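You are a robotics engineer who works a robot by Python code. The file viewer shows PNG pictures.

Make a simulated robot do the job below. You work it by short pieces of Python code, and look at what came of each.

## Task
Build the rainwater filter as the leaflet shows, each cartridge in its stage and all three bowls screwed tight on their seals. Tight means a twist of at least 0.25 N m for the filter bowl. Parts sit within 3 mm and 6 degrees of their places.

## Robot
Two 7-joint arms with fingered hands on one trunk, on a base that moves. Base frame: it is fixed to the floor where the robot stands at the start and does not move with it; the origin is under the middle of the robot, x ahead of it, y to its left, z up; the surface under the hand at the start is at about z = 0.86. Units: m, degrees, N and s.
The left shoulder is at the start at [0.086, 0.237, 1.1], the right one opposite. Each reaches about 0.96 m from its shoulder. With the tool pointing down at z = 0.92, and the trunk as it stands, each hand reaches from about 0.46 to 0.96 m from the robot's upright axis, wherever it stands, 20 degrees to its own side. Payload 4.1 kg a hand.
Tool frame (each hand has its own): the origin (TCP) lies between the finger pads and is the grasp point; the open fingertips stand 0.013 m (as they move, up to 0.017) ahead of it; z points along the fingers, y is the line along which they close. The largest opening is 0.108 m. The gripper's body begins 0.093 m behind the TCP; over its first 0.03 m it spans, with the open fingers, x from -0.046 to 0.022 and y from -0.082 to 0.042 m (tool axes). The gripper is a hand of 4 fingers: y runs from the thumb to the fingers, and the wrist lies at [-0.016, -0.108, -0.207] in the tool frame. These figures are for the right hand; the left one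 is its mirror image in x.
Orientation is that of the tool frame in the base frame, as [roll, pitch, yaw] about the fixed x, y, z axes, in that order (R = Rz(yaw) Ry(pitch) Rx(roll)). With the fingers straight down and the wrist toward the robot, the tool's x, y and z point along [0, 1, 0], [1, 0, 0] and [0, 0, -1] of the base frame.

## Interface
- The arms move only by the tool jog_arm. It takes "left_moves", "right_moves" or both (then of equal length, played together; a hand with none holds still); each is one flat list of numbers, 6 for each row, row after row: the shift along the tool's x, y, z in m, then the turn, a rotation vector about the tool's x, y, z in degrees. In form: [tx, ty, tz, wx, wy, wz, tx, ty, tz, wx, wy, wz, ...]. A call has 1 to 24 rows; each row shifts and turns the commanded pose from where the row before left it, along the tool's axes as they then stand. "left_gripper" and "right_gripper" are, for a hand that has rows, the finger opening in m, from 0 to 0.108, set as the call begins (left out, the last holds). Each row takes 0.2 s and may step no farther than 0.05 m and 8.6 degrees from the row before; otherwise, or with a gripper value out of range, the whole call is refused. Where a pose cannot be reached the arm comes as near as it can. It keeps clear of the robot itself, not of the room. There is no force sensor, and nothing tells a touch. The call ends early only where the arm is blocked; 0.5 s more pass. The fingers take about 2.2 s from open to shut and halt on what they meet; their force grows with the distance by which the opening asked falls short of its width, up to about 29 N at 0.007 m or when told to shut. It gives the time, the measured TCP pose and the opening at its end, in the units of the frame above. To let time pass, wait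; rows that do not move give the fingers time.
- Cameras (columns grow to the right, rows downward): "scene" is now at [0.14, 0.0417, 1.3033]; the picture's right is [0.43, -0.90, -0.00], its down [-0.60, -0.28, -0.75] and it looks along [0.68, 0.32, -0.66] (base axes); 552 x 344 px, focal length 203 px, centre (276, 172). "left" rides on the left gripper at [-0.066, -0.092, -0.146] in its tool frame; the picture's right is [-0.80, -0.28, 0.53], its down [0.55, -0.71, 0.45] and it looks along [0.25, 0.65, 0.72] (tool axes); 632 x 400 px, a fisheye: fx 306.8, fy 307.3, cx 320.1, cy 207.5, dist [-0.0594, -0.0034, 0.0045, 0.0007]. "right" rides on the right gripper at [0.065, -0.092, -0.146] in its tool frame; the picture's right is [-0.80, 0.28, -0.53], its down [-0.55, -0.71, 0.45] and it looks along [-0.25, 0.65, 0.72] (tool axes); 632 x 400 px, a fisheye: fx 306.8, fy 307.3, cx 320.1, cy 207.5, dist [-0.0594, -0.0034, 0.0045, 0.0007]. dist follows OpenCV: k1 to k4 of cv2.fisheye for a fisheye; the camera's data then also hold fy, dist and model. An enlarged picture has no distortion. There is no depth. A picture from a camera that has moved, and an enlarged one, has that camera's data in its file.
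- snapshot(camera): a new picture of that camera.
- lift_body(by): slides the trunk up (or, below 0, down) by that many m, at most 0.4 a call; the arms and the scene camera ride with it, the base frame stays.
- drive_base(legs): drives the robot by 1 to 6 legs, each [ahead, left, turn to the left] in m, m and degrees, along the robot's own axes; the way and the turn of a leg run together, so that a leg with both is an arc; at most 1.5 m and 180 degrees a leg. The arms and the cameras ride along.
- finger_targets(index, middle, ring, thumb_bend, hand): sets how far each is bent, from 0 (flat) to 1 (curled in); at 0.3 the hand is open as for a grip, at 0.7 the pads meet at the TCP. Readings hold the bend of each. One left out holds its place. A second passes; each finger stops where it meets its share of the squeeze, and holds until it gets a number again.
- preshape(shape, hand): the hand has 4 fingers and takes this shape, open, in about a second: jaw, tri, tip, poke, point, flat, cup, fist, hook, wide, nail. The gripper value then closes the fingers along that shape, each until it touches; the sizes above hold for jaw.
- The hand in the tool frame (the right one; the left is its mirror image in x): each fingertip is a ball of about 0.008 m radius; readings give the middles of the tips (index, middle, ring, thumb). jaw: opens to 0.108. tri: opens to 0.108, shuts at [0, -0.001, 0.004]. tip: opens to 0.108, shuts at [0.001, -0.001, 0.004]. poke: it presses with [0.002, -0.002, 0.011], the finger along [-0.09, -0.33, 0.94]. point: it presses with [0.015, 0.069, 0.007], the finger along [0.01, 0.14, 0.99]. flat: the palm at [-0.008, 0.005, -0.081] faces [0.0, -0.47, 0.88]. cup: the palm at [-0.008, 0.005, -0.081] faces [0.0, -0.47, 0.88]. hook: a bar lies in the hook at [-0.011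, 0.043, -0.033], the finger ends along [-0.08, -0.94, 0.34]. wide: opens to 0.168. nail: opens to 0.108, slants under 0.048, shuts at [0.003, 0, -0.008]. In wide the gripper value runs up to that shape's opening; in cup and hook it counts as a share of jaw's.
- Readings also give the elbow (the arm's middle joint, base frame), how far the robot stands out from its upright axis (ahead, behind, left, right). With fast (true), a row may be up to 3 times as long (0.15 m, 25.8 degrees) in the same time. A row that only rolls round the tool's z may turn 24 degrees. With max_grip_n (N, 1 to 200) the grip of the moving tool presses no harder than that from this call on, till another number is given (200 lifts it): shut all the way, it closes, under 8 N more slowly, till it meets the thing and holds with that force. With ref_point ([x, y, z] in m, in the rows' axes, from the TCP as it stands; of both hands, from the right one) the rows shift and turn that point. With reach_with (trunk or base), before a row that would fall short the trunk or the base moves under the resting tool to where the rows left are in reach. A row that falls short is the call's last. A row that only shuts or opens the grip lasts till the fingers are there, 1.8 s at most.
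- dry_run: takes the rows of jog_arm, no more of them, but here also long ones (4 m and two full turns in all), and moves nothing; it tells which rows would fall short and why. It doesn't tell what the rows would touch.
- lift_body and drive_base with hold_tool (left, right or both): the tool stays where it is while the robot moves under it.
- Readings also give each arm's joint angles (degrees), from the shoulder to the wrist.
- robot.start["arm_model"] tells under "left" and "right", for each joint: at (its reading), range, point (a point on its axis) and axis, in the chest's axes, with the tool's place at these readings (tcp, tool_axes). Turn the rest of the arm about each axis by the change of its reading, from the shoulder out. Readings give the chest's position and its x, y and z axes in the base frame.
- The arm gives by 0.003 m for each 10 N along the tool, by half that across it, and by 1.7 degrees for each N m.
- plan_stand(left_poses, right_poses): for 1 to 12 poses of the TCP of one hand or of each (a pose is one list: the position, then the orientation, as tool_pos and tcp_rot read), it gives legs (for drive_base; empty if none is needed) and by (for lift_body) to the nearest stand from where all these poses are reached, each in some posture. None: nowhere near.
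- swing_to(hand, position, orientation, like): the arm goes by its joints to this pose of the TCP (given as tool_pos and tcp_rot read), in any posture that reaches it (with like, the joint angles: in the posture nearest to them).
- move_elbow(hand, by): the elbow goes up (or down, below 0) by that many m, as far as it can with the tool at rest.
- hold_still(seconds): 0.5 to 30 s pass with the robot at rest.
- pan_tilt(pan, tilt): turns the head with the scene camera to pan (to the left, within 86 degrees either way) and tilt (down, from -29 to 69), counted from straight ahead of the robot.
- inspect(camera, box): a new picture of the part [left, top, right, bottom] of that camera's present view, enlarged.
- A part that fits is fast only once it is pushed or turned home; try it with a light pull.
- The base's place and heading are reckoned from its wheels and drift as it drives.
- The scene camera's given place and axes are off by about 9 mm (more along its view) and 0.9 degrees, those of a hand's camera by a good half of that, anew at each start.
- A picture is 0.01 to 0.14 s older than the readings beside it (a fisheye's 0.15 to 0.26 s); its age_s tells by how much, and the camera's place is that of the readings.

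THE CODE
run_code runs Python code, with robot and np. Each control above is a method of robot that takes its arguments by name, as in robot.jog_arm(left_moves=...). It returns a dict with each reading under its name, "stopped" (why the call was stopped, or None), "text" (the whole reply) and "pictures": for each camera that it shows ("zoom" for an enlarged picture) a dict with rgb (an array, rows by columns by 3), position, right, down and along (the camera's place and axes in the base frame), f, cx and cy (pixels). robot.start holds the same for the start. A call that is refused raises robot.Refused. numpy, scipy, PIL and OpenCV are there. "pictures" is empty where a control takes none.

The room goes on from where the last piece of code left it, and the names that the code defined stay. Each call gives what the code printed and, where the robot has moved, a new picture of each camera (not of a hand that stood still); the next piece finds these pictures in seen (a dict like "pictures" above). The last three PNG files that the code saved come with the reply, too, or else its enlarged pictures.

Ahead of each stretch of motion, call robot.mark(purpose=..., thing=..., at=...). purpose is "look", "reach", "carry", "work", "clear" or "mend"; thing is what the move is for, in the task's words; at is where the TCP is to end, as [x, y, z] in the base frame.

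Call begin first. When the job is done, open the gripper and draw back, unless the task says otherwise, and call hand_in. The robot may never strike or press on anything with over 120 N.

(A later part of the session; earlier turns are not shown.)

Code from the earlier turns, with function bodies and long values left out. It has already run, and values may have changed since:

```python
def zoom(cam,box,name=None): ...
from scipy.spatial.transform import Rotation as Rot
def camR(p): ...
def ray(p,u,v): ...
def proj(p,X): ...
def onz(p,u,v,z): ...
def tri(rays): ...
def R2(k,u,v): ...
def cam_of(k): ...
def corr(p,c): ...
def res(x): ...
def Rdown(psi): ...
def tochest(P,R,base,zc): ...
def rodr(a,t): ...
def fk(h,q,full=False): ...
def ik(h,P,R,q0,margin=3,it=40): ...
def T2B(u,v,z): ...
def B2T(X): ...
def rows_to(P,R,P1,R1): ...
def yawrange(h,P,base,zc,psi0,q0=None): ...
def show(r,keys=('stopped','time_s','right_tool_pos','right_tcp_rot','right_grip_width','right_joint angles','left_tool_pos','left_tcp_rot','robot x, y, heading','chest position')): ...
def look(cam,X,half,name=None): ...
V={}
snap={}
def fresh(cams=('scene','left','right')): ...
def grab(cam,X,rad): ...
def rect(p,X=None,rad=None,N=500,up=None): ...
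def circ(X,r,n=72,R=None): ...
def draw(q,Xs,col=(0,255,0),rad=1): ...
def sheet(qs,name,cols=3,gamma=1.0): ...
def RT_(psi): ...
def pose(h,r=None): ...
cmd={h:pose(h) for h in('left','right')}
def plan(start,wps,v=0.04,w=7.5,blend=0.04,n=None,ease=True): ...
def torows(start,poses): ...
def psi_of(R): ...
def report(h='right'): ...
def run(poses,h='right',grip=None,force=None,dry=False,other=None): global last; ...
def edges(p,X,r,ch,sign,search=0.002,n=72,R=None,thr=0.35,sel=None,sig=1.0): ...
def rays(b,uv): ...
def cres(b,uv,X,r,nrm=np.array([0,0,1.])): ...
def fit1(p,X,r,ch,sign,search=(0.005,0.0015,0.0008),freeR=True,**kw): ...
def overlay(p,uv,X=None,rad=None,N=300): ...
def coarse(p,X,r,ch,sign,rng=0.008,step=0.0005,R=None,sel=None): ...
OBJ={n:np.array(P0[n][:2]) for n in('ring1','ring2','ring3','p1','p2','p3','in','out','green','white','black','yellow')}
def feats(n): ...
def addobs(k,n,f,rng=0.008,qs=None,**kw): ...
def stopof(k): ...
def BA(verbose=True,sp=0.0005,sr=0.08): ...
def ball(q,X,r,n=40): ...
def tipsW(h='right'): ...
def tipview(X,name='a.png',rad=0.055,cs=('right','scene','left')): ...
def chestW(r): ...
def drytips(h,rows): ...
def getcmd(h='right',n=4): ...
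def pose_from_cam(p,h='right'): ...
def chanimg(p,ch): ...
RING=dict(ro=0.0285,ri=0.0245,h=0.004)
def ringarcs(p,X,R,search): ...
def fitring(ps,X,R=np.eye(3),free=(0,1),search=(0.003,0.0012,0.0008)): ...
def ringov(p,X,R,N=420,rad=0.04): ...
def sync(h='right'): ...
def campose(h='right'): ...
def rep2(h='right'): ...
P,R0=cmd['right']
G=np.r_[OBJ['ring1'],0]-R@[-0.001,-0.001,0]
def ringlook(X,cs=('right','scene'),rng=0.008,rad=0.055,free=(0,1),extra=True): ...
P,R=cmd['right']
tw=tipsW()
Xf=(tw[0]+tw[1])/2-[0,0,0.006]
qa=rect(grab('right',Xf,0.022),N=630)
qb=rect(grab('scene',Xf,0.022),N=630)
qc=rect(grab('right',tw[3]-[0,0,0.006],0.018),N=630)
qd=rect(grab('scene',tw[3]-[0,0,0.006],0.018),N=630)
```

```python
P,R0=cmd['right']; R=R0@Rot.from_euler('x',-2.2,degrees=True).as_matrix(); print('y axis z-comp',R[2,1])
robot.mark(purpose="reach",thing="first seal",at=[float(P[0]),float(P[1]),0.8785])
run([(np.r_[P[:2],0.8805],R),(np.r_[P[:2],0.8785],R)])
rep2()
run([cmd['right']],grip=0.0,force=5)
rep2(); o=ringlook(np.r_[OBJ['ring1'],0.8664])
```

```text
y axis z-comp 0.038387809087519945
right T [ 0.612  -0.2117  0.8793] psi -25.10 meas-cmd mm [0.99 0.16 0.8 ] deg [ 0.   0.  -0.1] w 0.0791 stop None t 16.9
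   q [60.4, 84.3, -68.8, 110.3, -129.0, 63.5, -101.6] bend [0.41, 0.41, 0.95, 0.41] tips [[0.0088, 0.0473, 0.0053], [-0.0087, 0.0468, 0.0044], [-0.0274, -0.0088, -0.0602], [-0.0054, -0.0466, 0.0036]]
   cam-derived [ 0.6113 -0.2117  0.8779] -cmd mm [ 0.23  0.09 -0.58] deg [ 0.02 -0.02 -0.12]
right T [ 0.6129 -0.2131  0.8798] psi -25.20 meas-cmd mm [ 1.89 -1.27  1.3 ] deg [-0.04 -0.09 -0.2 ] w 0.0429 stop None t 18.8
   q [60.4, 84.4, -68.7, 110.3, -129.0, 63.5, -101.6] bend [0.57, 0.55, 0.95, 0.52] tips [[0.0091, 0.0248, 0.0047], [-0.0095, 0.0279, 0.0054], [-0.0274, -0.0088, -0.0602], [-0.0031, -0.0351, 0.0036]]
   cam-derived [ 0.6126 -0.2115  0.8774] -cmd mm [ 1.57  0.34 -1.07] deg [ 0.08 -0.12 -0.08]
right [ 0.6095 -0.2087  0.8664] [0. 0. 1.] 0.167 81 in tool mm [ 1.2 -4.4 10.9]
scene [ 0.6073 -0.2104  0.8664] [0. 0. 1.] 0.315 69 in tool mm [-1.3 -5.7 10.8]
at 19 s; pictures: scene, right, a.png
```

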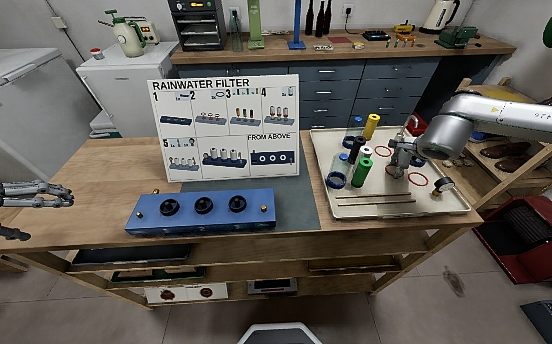

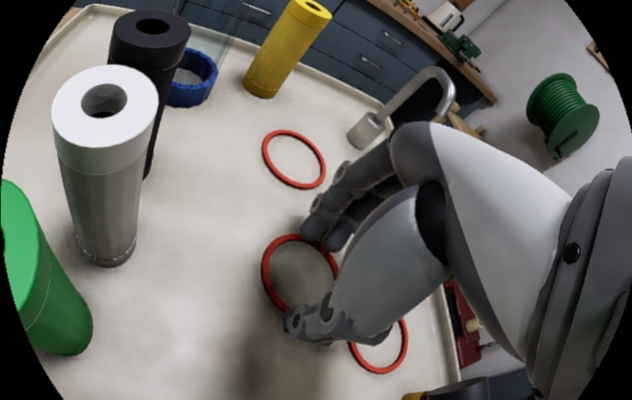

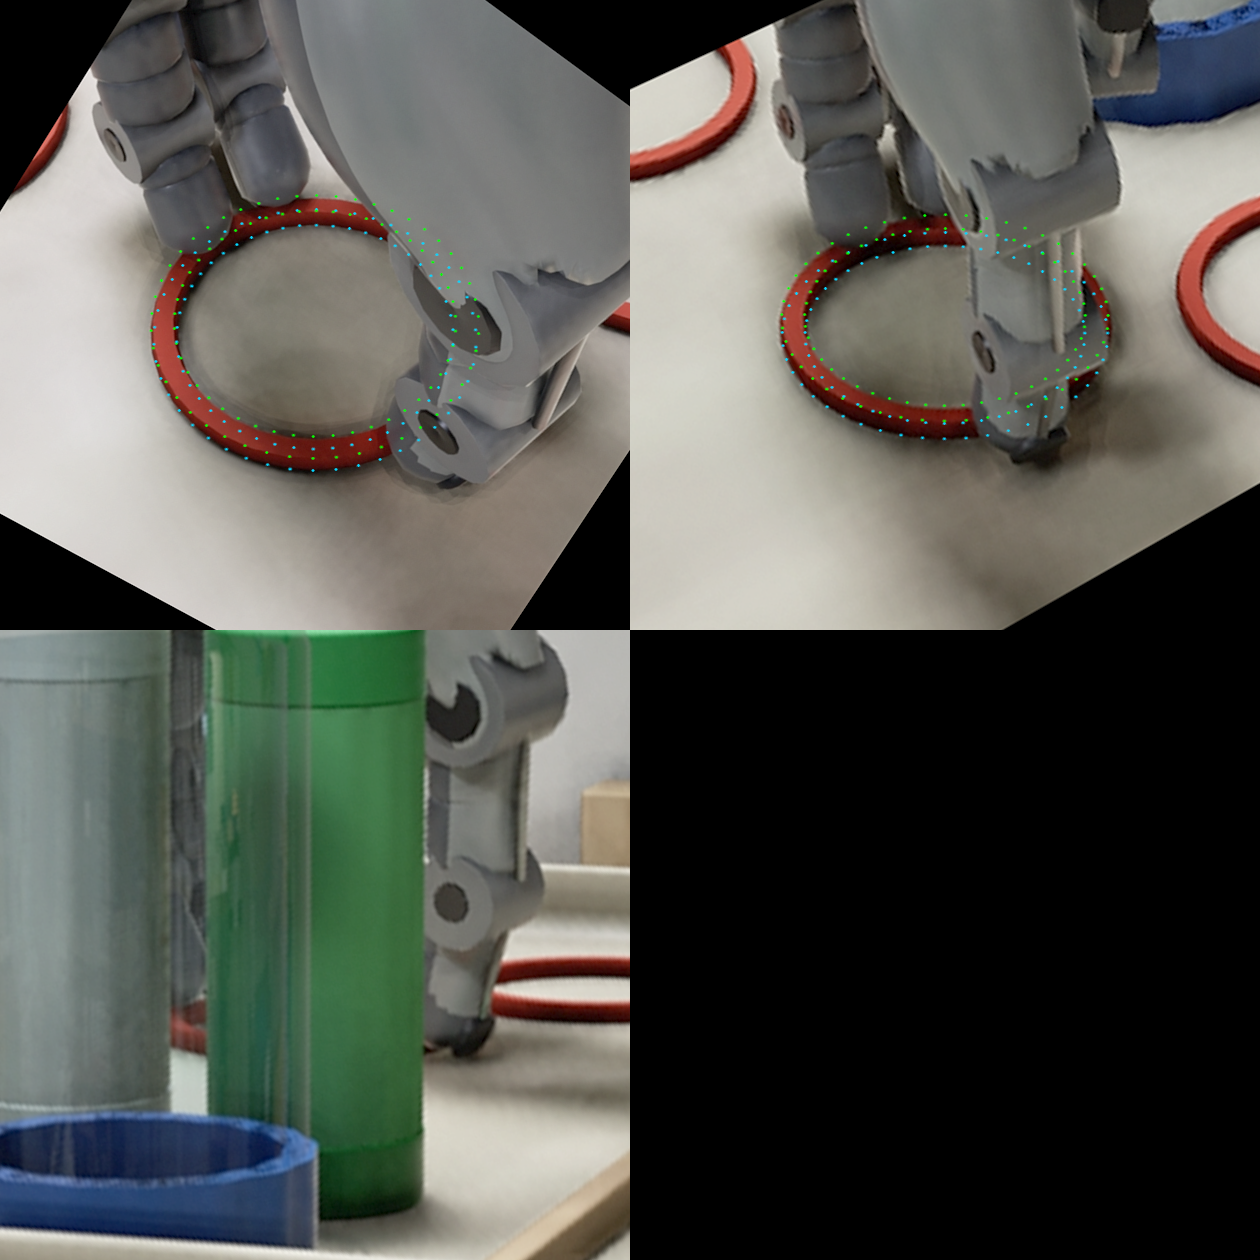

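```python
P,R=cmd['right']
robot.mark(purpose="carry",thing="first seal",at=[float(OBJ['p1'][0]),float(OBJ['p1'][1]),0.91])
run([(P+[0,0,z],R) for z in(0.003,0.009,0.017,0.025)])
rep2(); o=ringlook(T2B(0.6085,-0.2095,0.8664+0.025),free=(0,1,2,3,4))
```

```text
right T [ 0.6115 -0.2123  0.9032] psi -25.20 meas-cmd mm [ 0.42 -0.53 -0.3 ] deg [ 0.   0.  -0.2] w 0.0181 stop None t 20.1
   q [62.1, 85.9, -67.7, 110.8, -126.1, 64.7, -103.6] bend [0.69, 0.62, 0.95, 0.6] tips [[0.0083, 0.0082, 0.0048], [-0.0098, 0.0179, 0.0041], [-0.0274, -0.0088, -0.0602], [-0.0014, -0.0211, 0.0037]]
   cam-derived [ 0.6125 -0.2131  0.9025] -cmd mm [ 1.43 -1.31 -1.02] deg [ 0.14  0.02 -0.09]
right [ 0.6029 -0.2103  0.8955] [-0.0326 -0.0611  0.9976] 0.329 66 in tool mm [-1.8 -9.9  6.9]
scene [ 0.5803 -0.1911  0.9216] [-0.0087 -0.1096  0.9939] 0.376 51 in tool mm [  6.1 -37.6 -20.3]
at 21 s; pictures: scene, right, a.png
```

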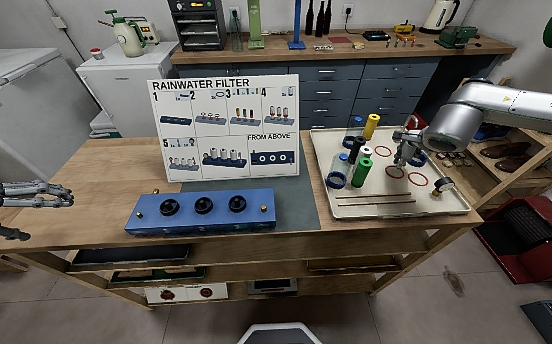

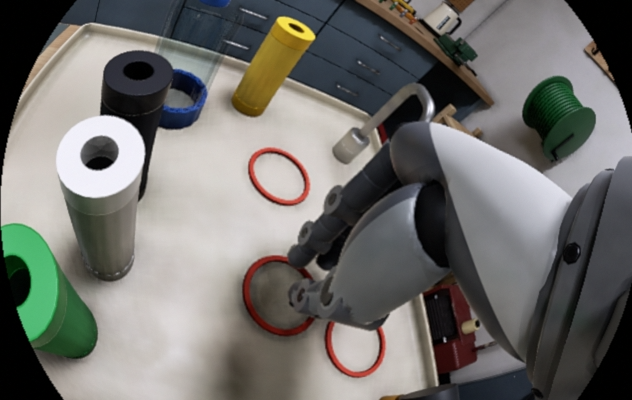

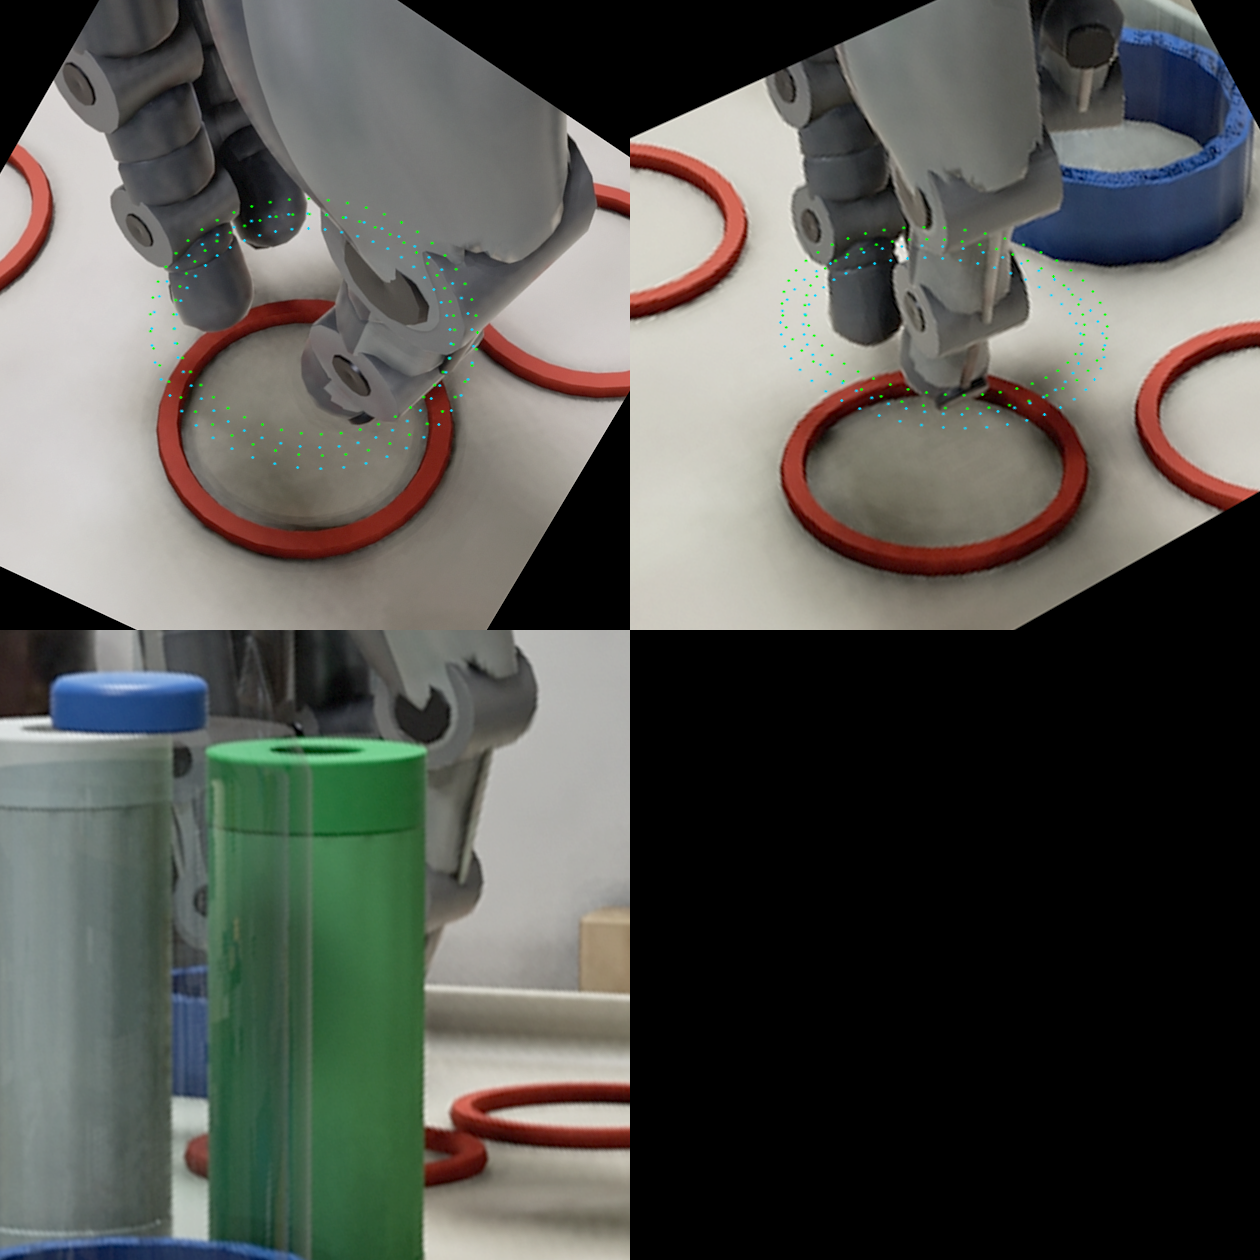

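```python
fresh(); twl=tipsW('left'); tw=tipsW()
qs=[rect(grab('scene',twl[1],0.04),N=630),rect(grab('scene',twl[3],0.025),N=630),rect(grab('left',twl[1],0.03),N=630),rect(grab('right',(tw[1]+tw[3])/2,0.03),N=630)]
for i in range(3): draw(qs[0],ball(qs[0],twl[i],0.008)); draw(qs[2],ball(qs[2],twl[i],0.008))
draw(qs[1],ball(qs[1],twl[3],0.008))
sheet(qs,'a.png',2,gamma=0.6)
zoom('scene',[0,170,90,250],'b.png')
p=grab('scene',T2B(0.605,-0.21,0.8664),0.045); Y=coarse(p,T2B(0.605,-0.21,0.8664),0.0285,'nred',-1,0.008); Y,Q,e,n=fitring([p],Y); print(B2T(Y),e,n)
p2=grab('right',Y,0.04); Y2,Q,e,n=fitring([p2],Y); print(B2T(Y2),e,n)
for h in (0.003,0.0033,0.0036,0.004):
  for ro,ri in((0.0285,0.0245),(0.0283,0.0243),(0.0283,0.0247),(0.028,0.0245)):
    RING.update(h=h,ro=ro,ri=ri); print(h,ro,ri,[fitring([pp],X_,free=(0,1,2))[2] for pp,X_ in((p2,Y2),(V['C_right_ring3'],T2B(0.7027,-0.2089,0.8664)),(p,Y))])
```

```text
[ 0.6012 -0.2077  0.8664] 0.275 120
[ 0.6035 -0.2073  0.8664] 0.211 104
0.003 0.0285 0.0245 [0.07, 0.109, 0.076]
0.003 0.0283 0.0243 [0.076, 0.099, 0.07]
0.003 0.0283 0.0247 [0.163, 0.256, 0.125]
0.003 0.028 0.0245 [0.187, 0.26, 0.129]
0.0033 0.0285 0.0245 [0.111, 0.045, 0.121]
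0.0033 0.0283 0.0243 [0.117, 0.045, 0.13]
0.0033 0.0283 0.0247 [0.116, 0.146, 0.067]
0.0033 0.028 0.0245 [0.138, 0.156, 0.065]
0.0036 0.0285 0.0245 [0.159, 0.106, 0.205]
0.0036 0.0283 0.0243 [0.172, 0.124, 0.232]
0.0036 0.0283 0.0247 [0.074, 0.05, 0.074]
0.0036 0.028 0.0245 [0.082, 0.049, 0.065]
0.004 0.0285 0.0245 [0.203, 0.227, 0.296]
0.004 0.0283 0.0243 [0.209, 0.253, 0.284]
0.004 0.0283 0.0247 [0.114, 0.112, 0.178]
0.004 0.028 0.0245 [0.105, 0.1, 0.173]
at 21 s; pictures: a.png, b.png
```

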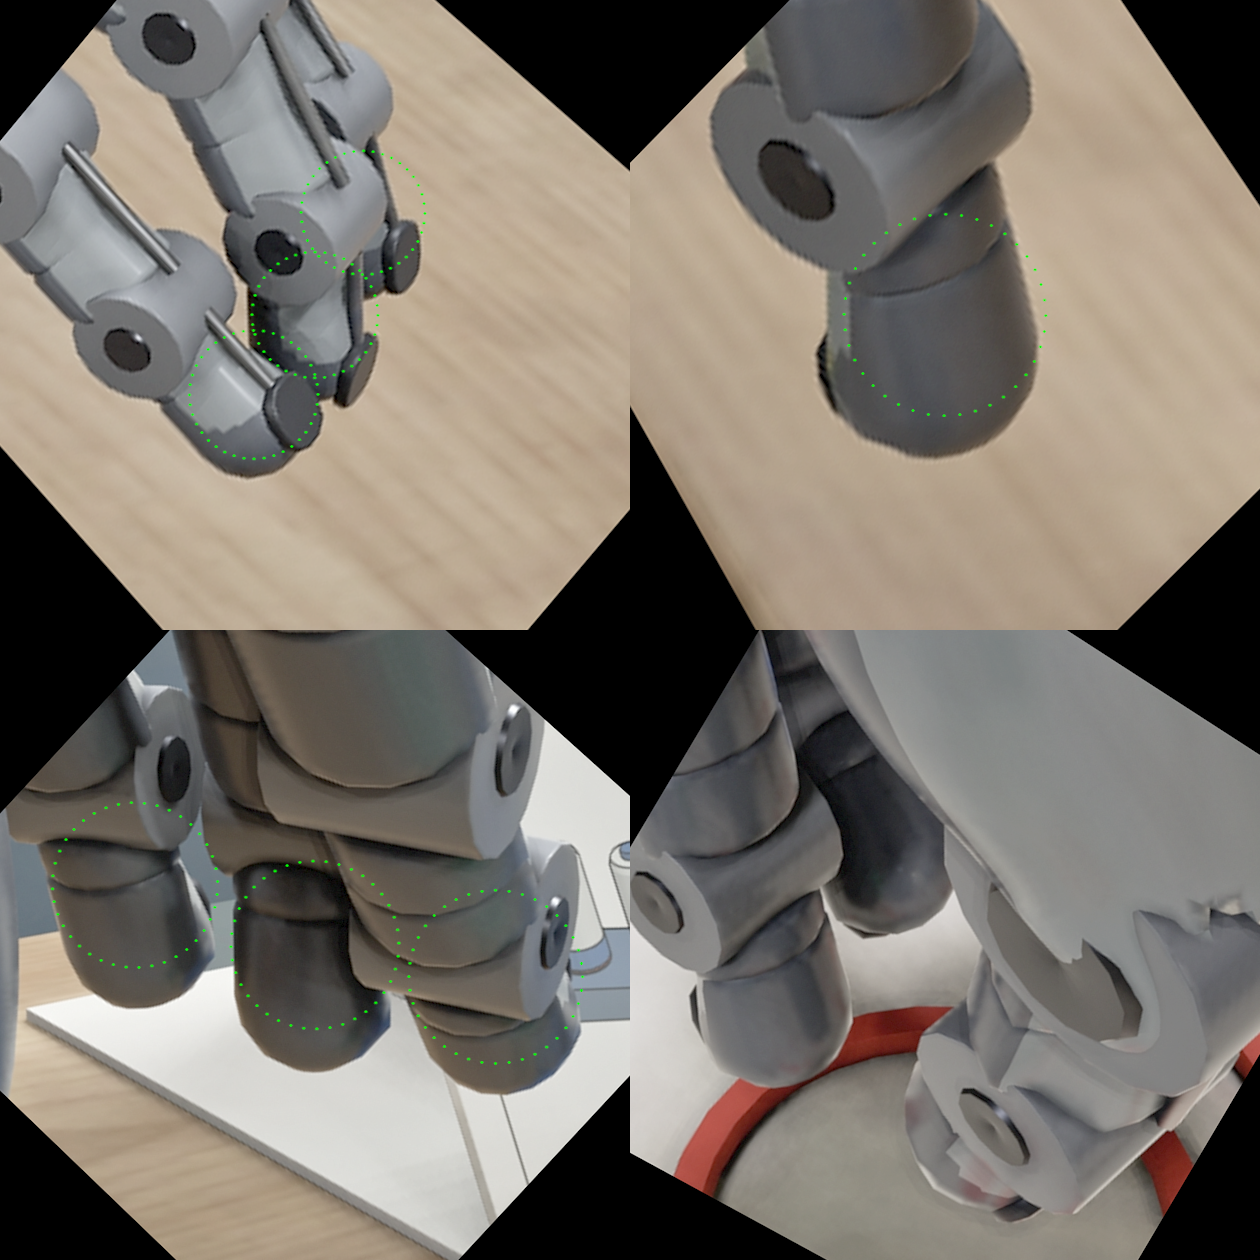

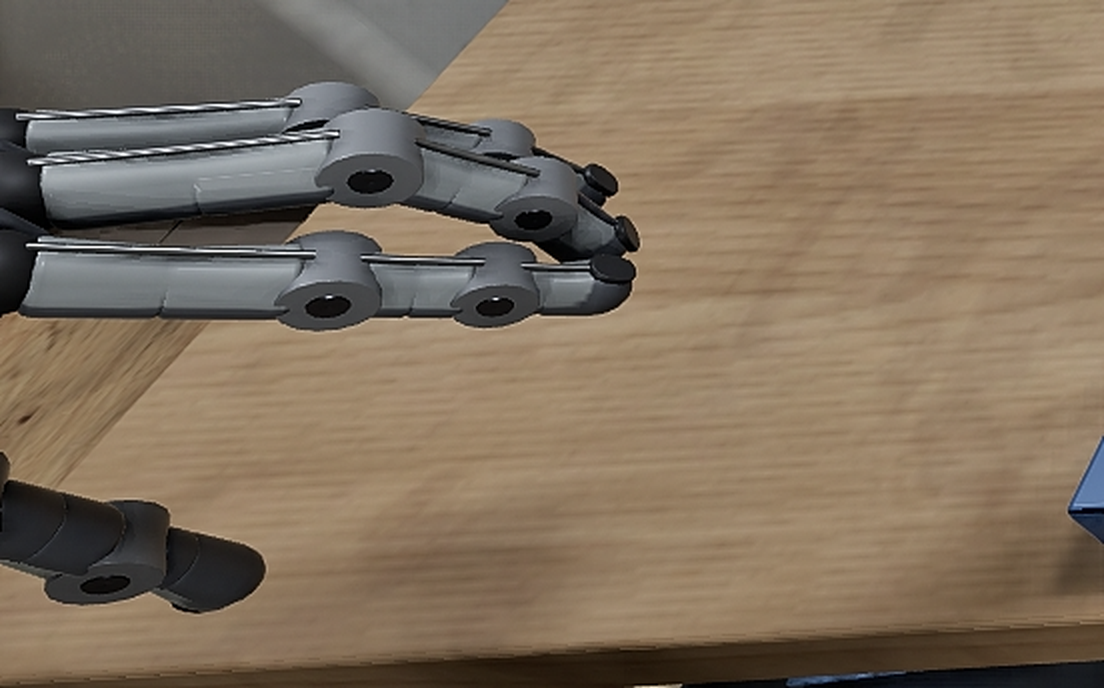

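```python
RING.update(h=0.0035,ro=0.0283,ri=0.0246)
OBJ['ring1']=T2B(0.602,-0.2076,0)[:2]
R=RT_(-25); G=np.r_[OBJ['ring1'],0]
robot.mark(purpose="mend",thing="first seal",at=[float(G[0]),float(G[1]),0.875])
last=robot.preshape(shape='nail',hand='right'); report()
run(plan(cmd['right'],[(G+[0,0,0.894],R)],v=0.005),grip=0.052,force=200)
last=robot.hold_still(seconds=0.5) if abs(last['right_grip_width']-0.052)>0.004 else last
report(); rep2(); o=ringlook(np.r_[OBJ['ring1'],0.8664])
tw=tipsW(); qs=[rect(grab('right',tw[0],0.025),N=630),rect(grab('right',tw[3],0.025),N=630),rect(grab('scene',(tw[0]+tw[3])/2,0.04),N=630),rect(grab('left',(tw[0]+tw[3])/2,0.05),N=630)]
for q in qs:
    for i in(0,3): draw(q,ball(q,tw[i],0.008))
sheet(qs,'b.png',2,gamma=0.6)
```

```text
right T [ 0.6114 -0.2119  0.9035] psi -25.20 meas-cmd mm [ 0.41 -0.11  0.  ] deg [ 0.   0.  -0.2] w 0.1024 stop None t 21.5
   q [62.1, 85.9, -67.7, 110.9, -126.1, 64.8, -103.6] bend [0.33, 0.91, 0.95, 0.34] tips [[0.0022, 0.055, 0.0056], [-0.0093, -0.0064, -0.0478], [-0.0274, -0.0088, -0.0602], [-0.0061, -0.0586, 0.0009]]
right T [ 0.6018 -0.2085  0.8938] psi -25.20 meas-cmd mm [-0.24 -0.9  -0.2 ] deg [-0.01  0.22 -0.2 ] w 0.054 stop None t 23.0
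   q [61.5, 85.7, -68.1, 111.0, -124.6, 65.0, -104.0] bend [0.57, 0.93, 0.96, 0.34] tips [[-0.0003, 0.0319, -0.0048], [-0.0097, -0.0043, -0.051], [-0.0266, -0.0084, -0.0613], [-0.002, -0.0329, -0.0061]]
right T [ 0.6018 -0.2085  0.8938] psi -25.20 meas-cmd mm [-0.24 -0.9  -0.2 ] deg [-0.01  0.22 -0.2 ] w 0.054 stop None t 23.0
   q [61.5, 85.7, -68.1, 111.0, -124.6, 65.0, -104.0] bend [0.57, 0.93, 0.96, 0.34] tips [[-0.0003, 0.0319, -0.0048], [-0.0097, -0.0043, -0.051], [-0.0266, -0.0084, -0.0613], [-0.002, -0.0329, -0.0061]]
   cam-derived [ 0.6016 -0.2088  0.8916] -cmd mm [-0.42 -1.18 -2.36] deg [-0.09  0.22 -0.15]
right [ 0.6016 -0.2066  0.8664] [0. 0. 1.] 0.095 110 in tool mm [ 2.1 -0.8 25.2]
scene [ 0.6012 -0.2077  0.8664] [0. 0. 1.] 0.079 100 in tool mm [ 0.9 -0.7 25.2]
at 23 s; pictures: scene, right, a.png, b.png
```

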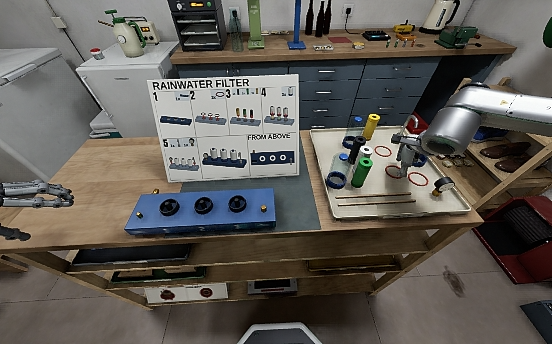

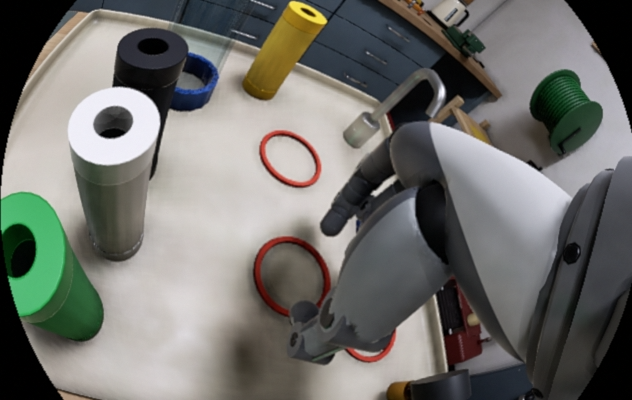

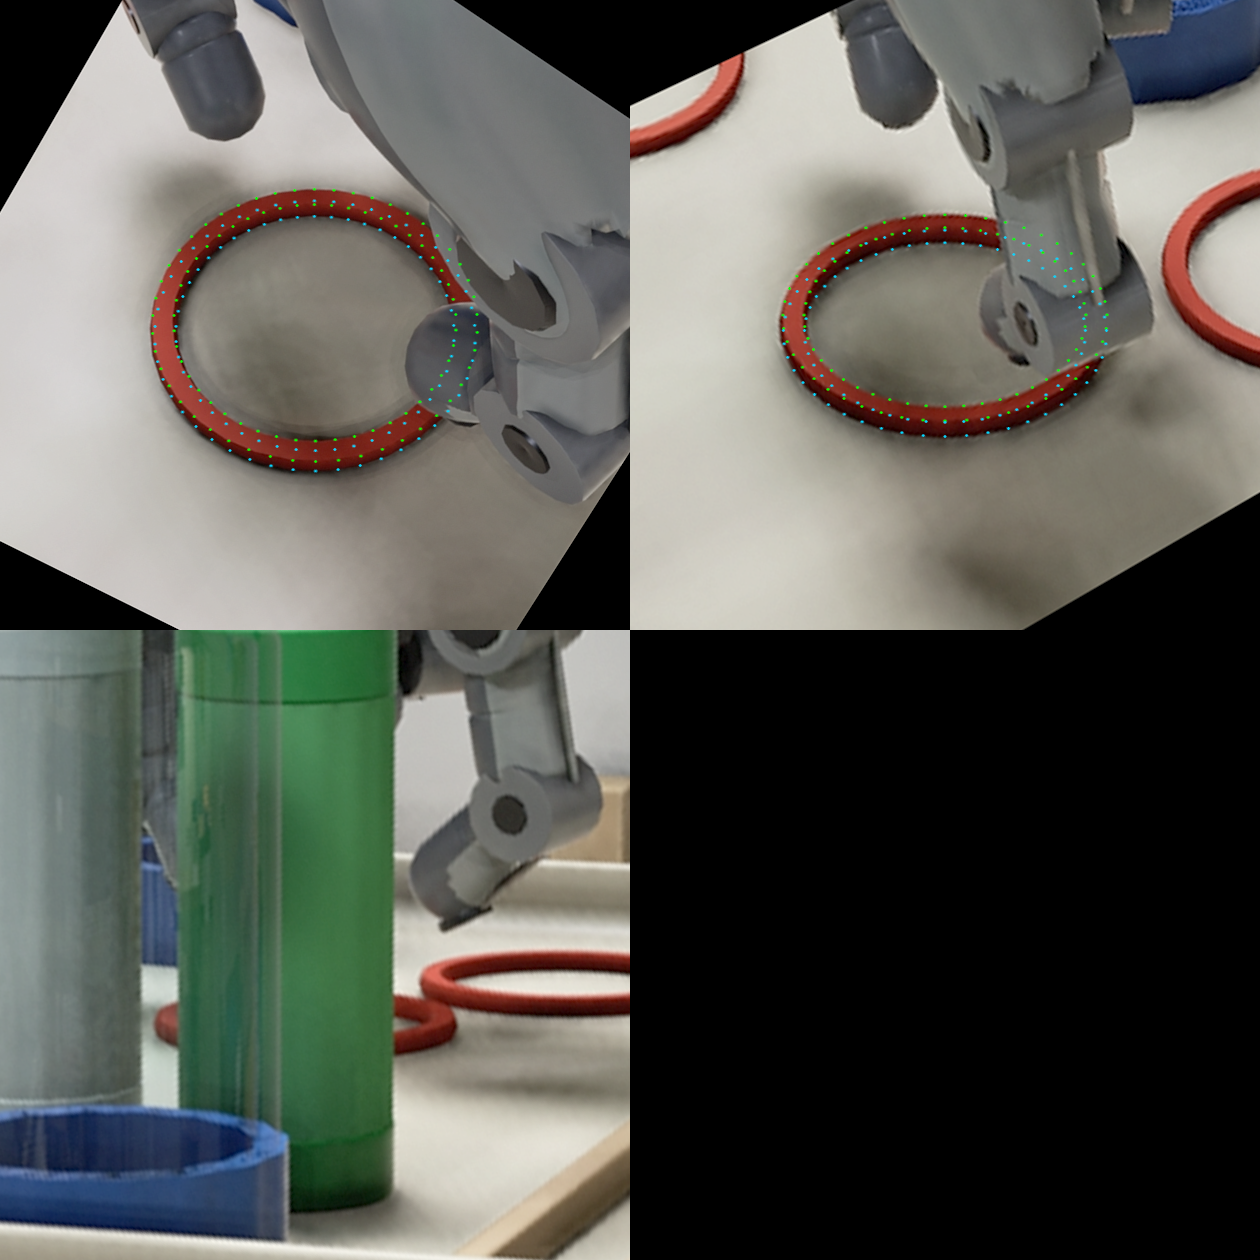

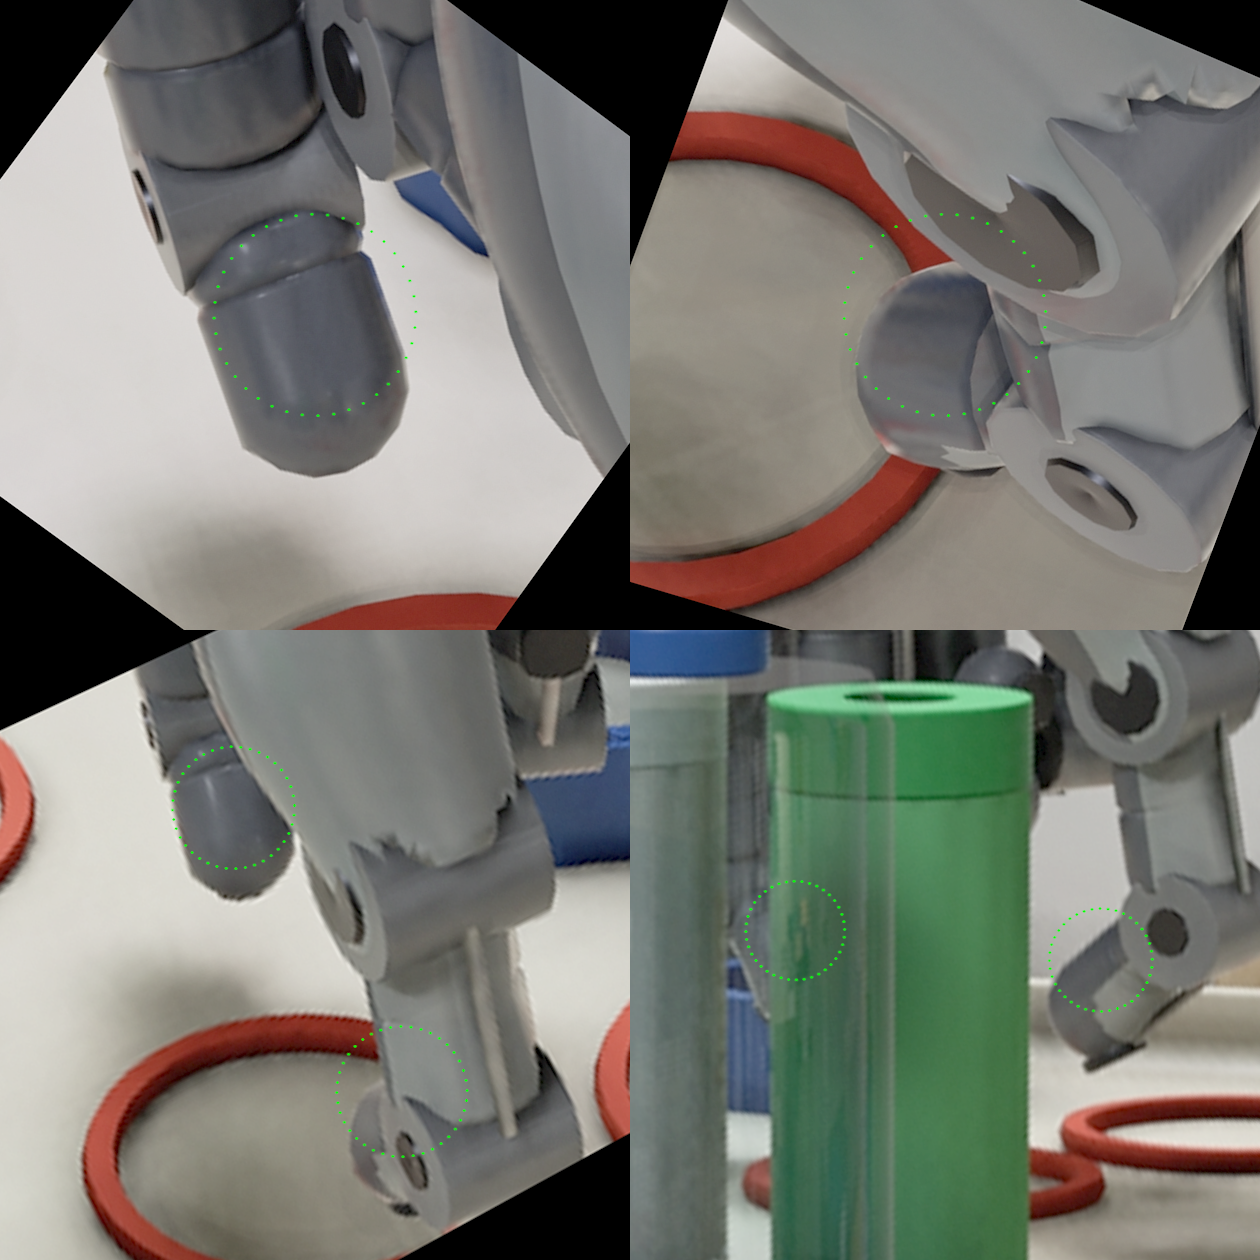

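```python
P,R=cmd['right']; G=P+R@[0.0022,-0.0003,0]
run([(np.r_[G[:2],z],R) for z in(0.888,0.881,0.876,0.873,0.8705)])
rep2(); o=ringlook(np.r_[OBJ['ring1'],0.8664])
```

```text
right T [ 0.6032 -0.2064  0.8703] psi -25.20 meas-cmd mm [ 0.51 -0.88 -0.2 ] deg [-0.01  0.22 -0.2 ] w 0.0524 stop None t 24.4
   q [59.8, 83.9, -68.7, 110.4, -127.3, 64.1, -102.2] bend [0.55, 0.93, 0.95, 0.3] tips [[0.0, 0.0344, -0.0044], [-0.0097, -0.0043, -0.051], [-0.0271, -0.0081, -0.06], [-0.0014, -0.0346, -0.0072]]
   cam-derived [ 0.6032 -0.2069  0.8696] -cmd mm [ 0.54 -1.45 -0.92] deg [-0.04  0.3  -0.08]
right [ 0.6031 -0.2077  0.8664] [0. 0. 1.] 0.08 81 in tool mm [-0.7  0.2  3.2]
scene [ 0.6012 -0.2078  0.8664] [0. 0. 1.] 0.081 70 in tool mm [-1.6 -1.4  3.2]
at 24 s; pictures: scene, right, a.png
```

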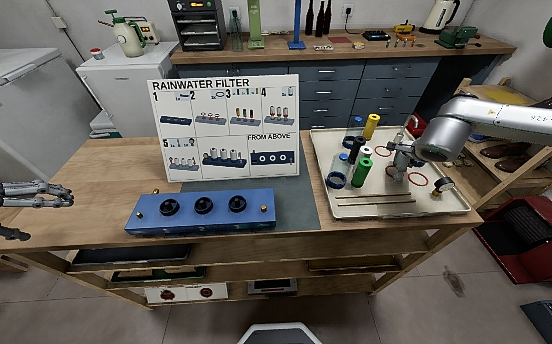

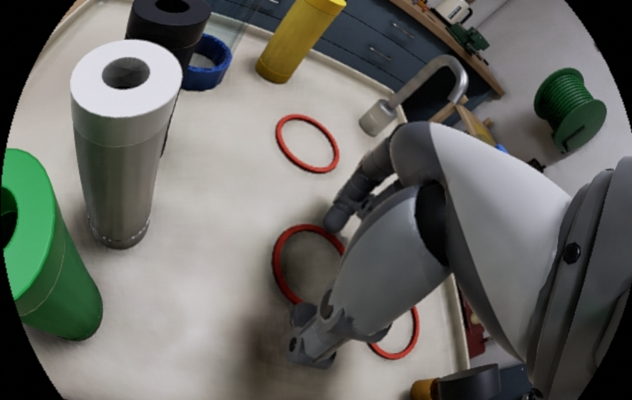

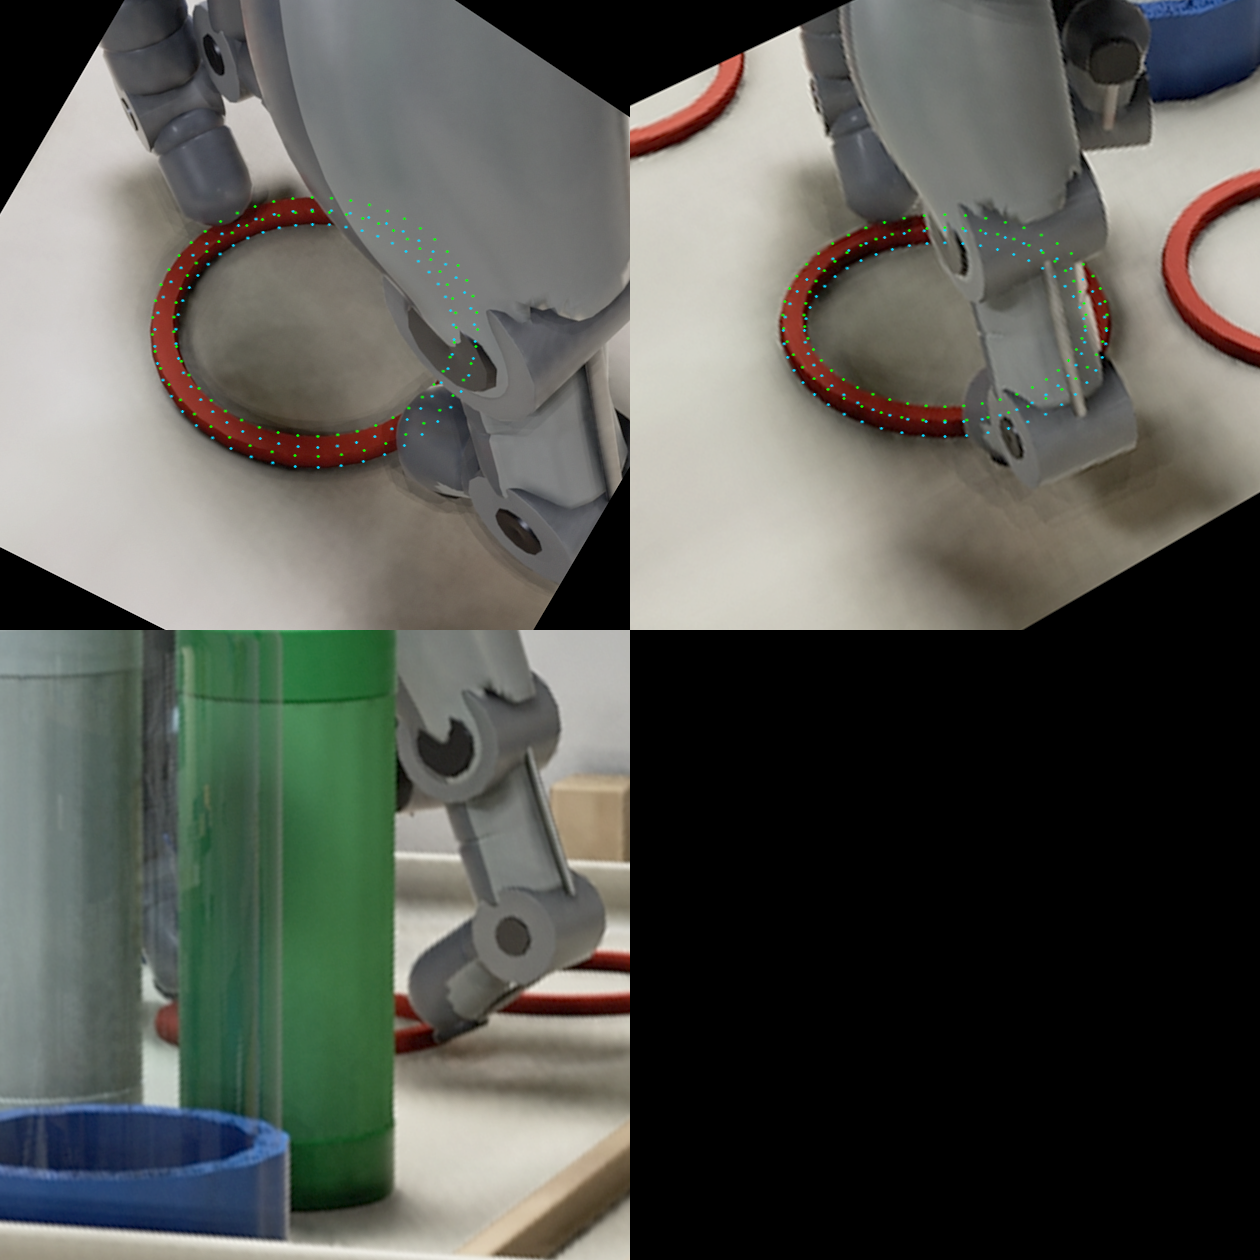

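```python
P,R=cmd['right']
run([(np.r_[P[:2],z],R) for z in(0.869,0.8675)]); rep2()
run([cmd['right']],grip=0.0,force=5)
rep2(); o=ringlook(np.r_[OBJ['ring1'],0.8664])
print(fitring([o[0][2],o[1][2]],o[0][0],free=(0,1,2,3,4)))
```

```text
right T [ 0.6028 -0.2063  0.8694] psi -25.20 meas-cmd mm [ 0.12 -0.79  1.9 ] deg [-0.13 -0.05 -0.2 ] w 0.0519 stop None t 25.3
   q [59.6, 83.7, -68.7, 110.4, -127.9, 64.1, -101.8] bend [0.55, 0.93, 0.95, 0.31] tips [[-0.0005, 0.0342, -0.0055], [-0.0097, -0.0043, -0.051], [-0.0271, -0.0081, -0.06], [-0.0014, -0.0346, -0.0072]]
   cam-derived [ 0.6028 -0.2052  0.8661] -cmd mm [ 0.09  0.26 -1.39] deg [-0.14  0.03 -0.11]
right T [ 0.6023 -0.206   0.869 ] psi -25.10 meas-cmd mm [-0.32 -0.49  1.5 ] deg [-0.13 -0.05 -0.1 ] w 0.0496 stop None t 26.8
   q [59.6, 83.7, -68.7, 110.5, -127.9, 64.1, -101.8] bend [0.56, 0.96, 0.98, 0.31] tips [[-0.0002, 0.0331, -0.0059], [-0.0091, -0.0034, -0.0557], [-0.0268, -0.0087, -0.0642], [-0.0011, -0.0313, -0.0089]]
   cam-derived [ 0.6023 -0.2049  0.8657] -cmd mm [-0.38  0.55 -1.8 ] deg [-0.11  0.1  -0.08]
right [ 0.6003 -0.2049  0.8664] [0. 0. 1.] 0.158 72 in tool mm [-0.8 -1.8 -0.7]
scene [ 0.6003 -0.207   0.8664] [0. 0. 1.] 0.078 74 in tool mm [-2.7 -0.9 -0.7]
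(array([ 0.6294, -0.0658,  0.8688]), array([[ 0.9999,  0.0002,  0.0168],
       [ 0.0003,  0.9996, -0.0297],
       [-0.0168,  0.0297,  0.9994]]), 0.207, 125)
at 27 s; pictures: scene, a.png
```

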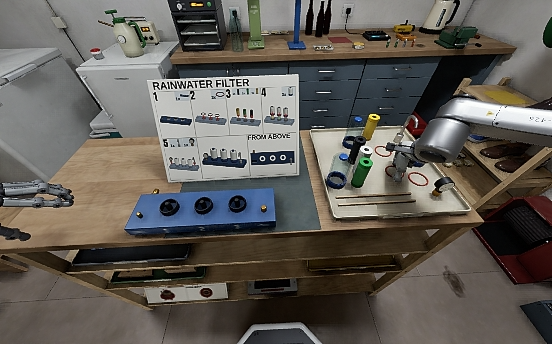

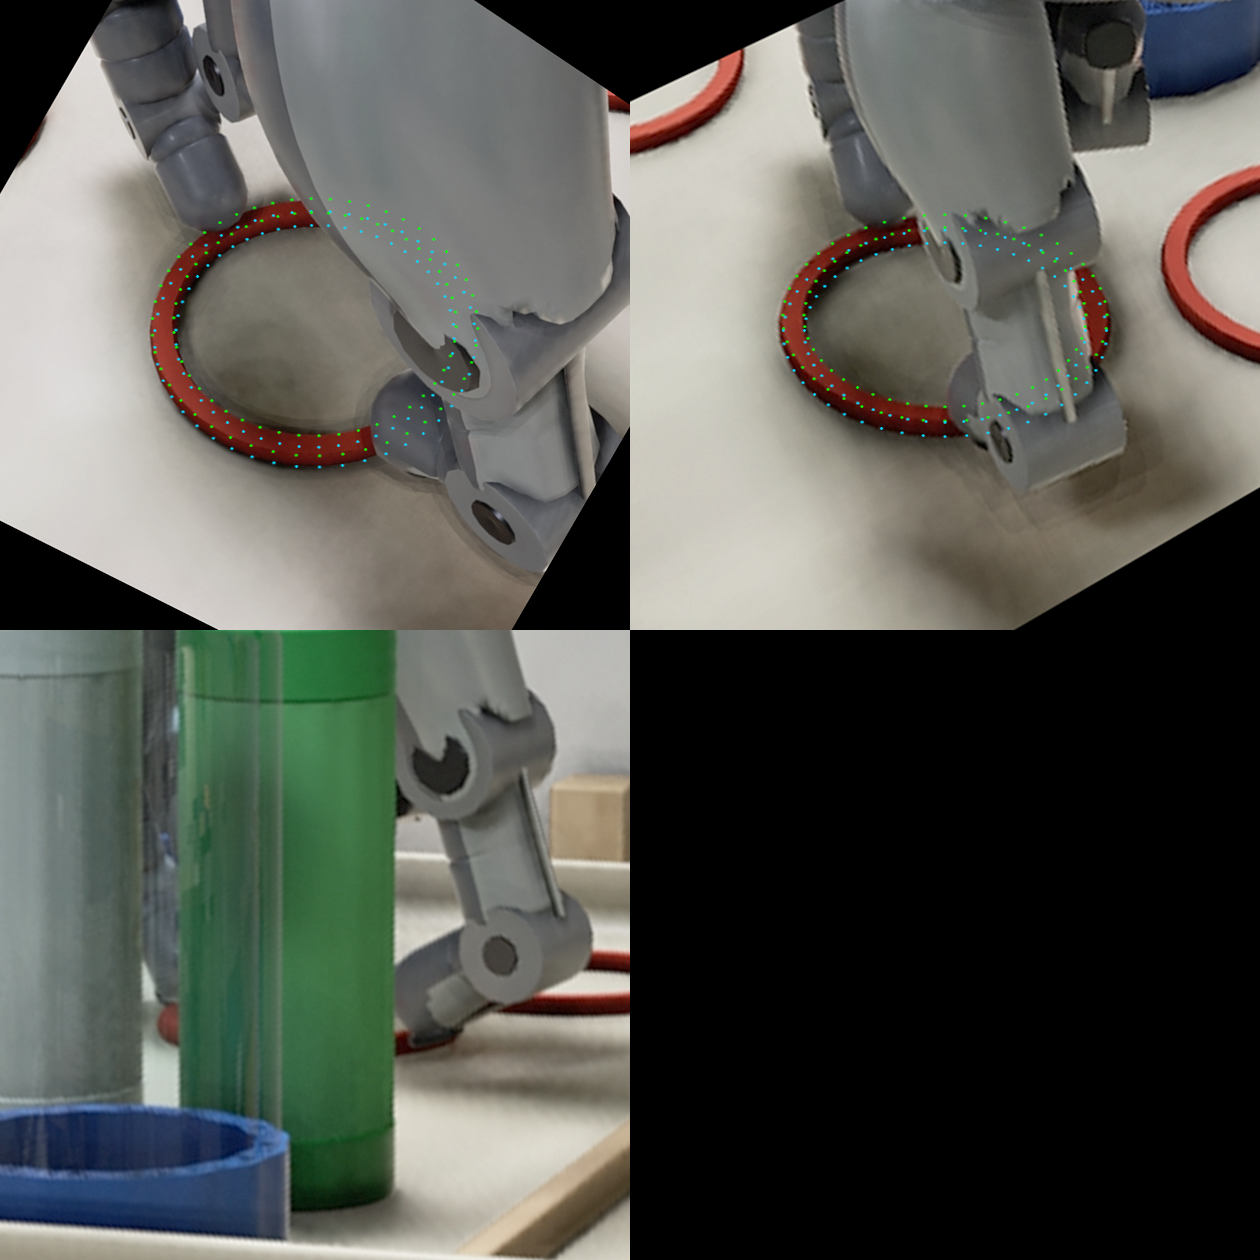

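```python
P,R=cmd['right']
robot.mark(purpose="carry",thing="first seal",at=[float(OBJ['p1'][0]),float(OBJ['p1'][1]),0.90])
run([(P+[0,0,z],R) for z in(0.003,0.008,0.015,0.022)])
rep2(); o=ringlook(T2B(0.6003,-0.206,0.8664+0.021),free=(0,1,2,3,4))
```

```text
right T [ 0.602  -0.2065  0.8902] psi -25.20 meas-cmd mm [-0.65 -1.03  0.7 ] deg [-0.14  0.18 -0.2 ] w 0.0496 stop None t 28.0
   q [61.1, 85.1, -67.8, 111.0, -125.1, 65.3, -103.6] bend [0.56, 0.99, 1.0, 0.31] tips [[-0.0002, 0.0331, -0.0059], [-0.0096, -0.0019, -0.0612], [-0.0268, -0.0059, -0.0701], [-0.0011, -0.0313, -0.0089]]
   cam-derived [ 0.6025 -0.2053  0.8871] -cmd mm [-0.19  0.18 -2.36] deg [-0.07  0.29 -0.17]
right [ 0.6021 -0.207   0.8841] [0.0243 0.0496 0.9985] 0.093 75 in tool mm [-1.7  0.4  3.1]
scene [ 0.6001 -0.2078  0.8866] [0.0313 0.0408 0.9987] 0.104 77 in tool mm [-3.3 -1.1  0.5]
at 28 s; pictures: scene, right, a.png
```

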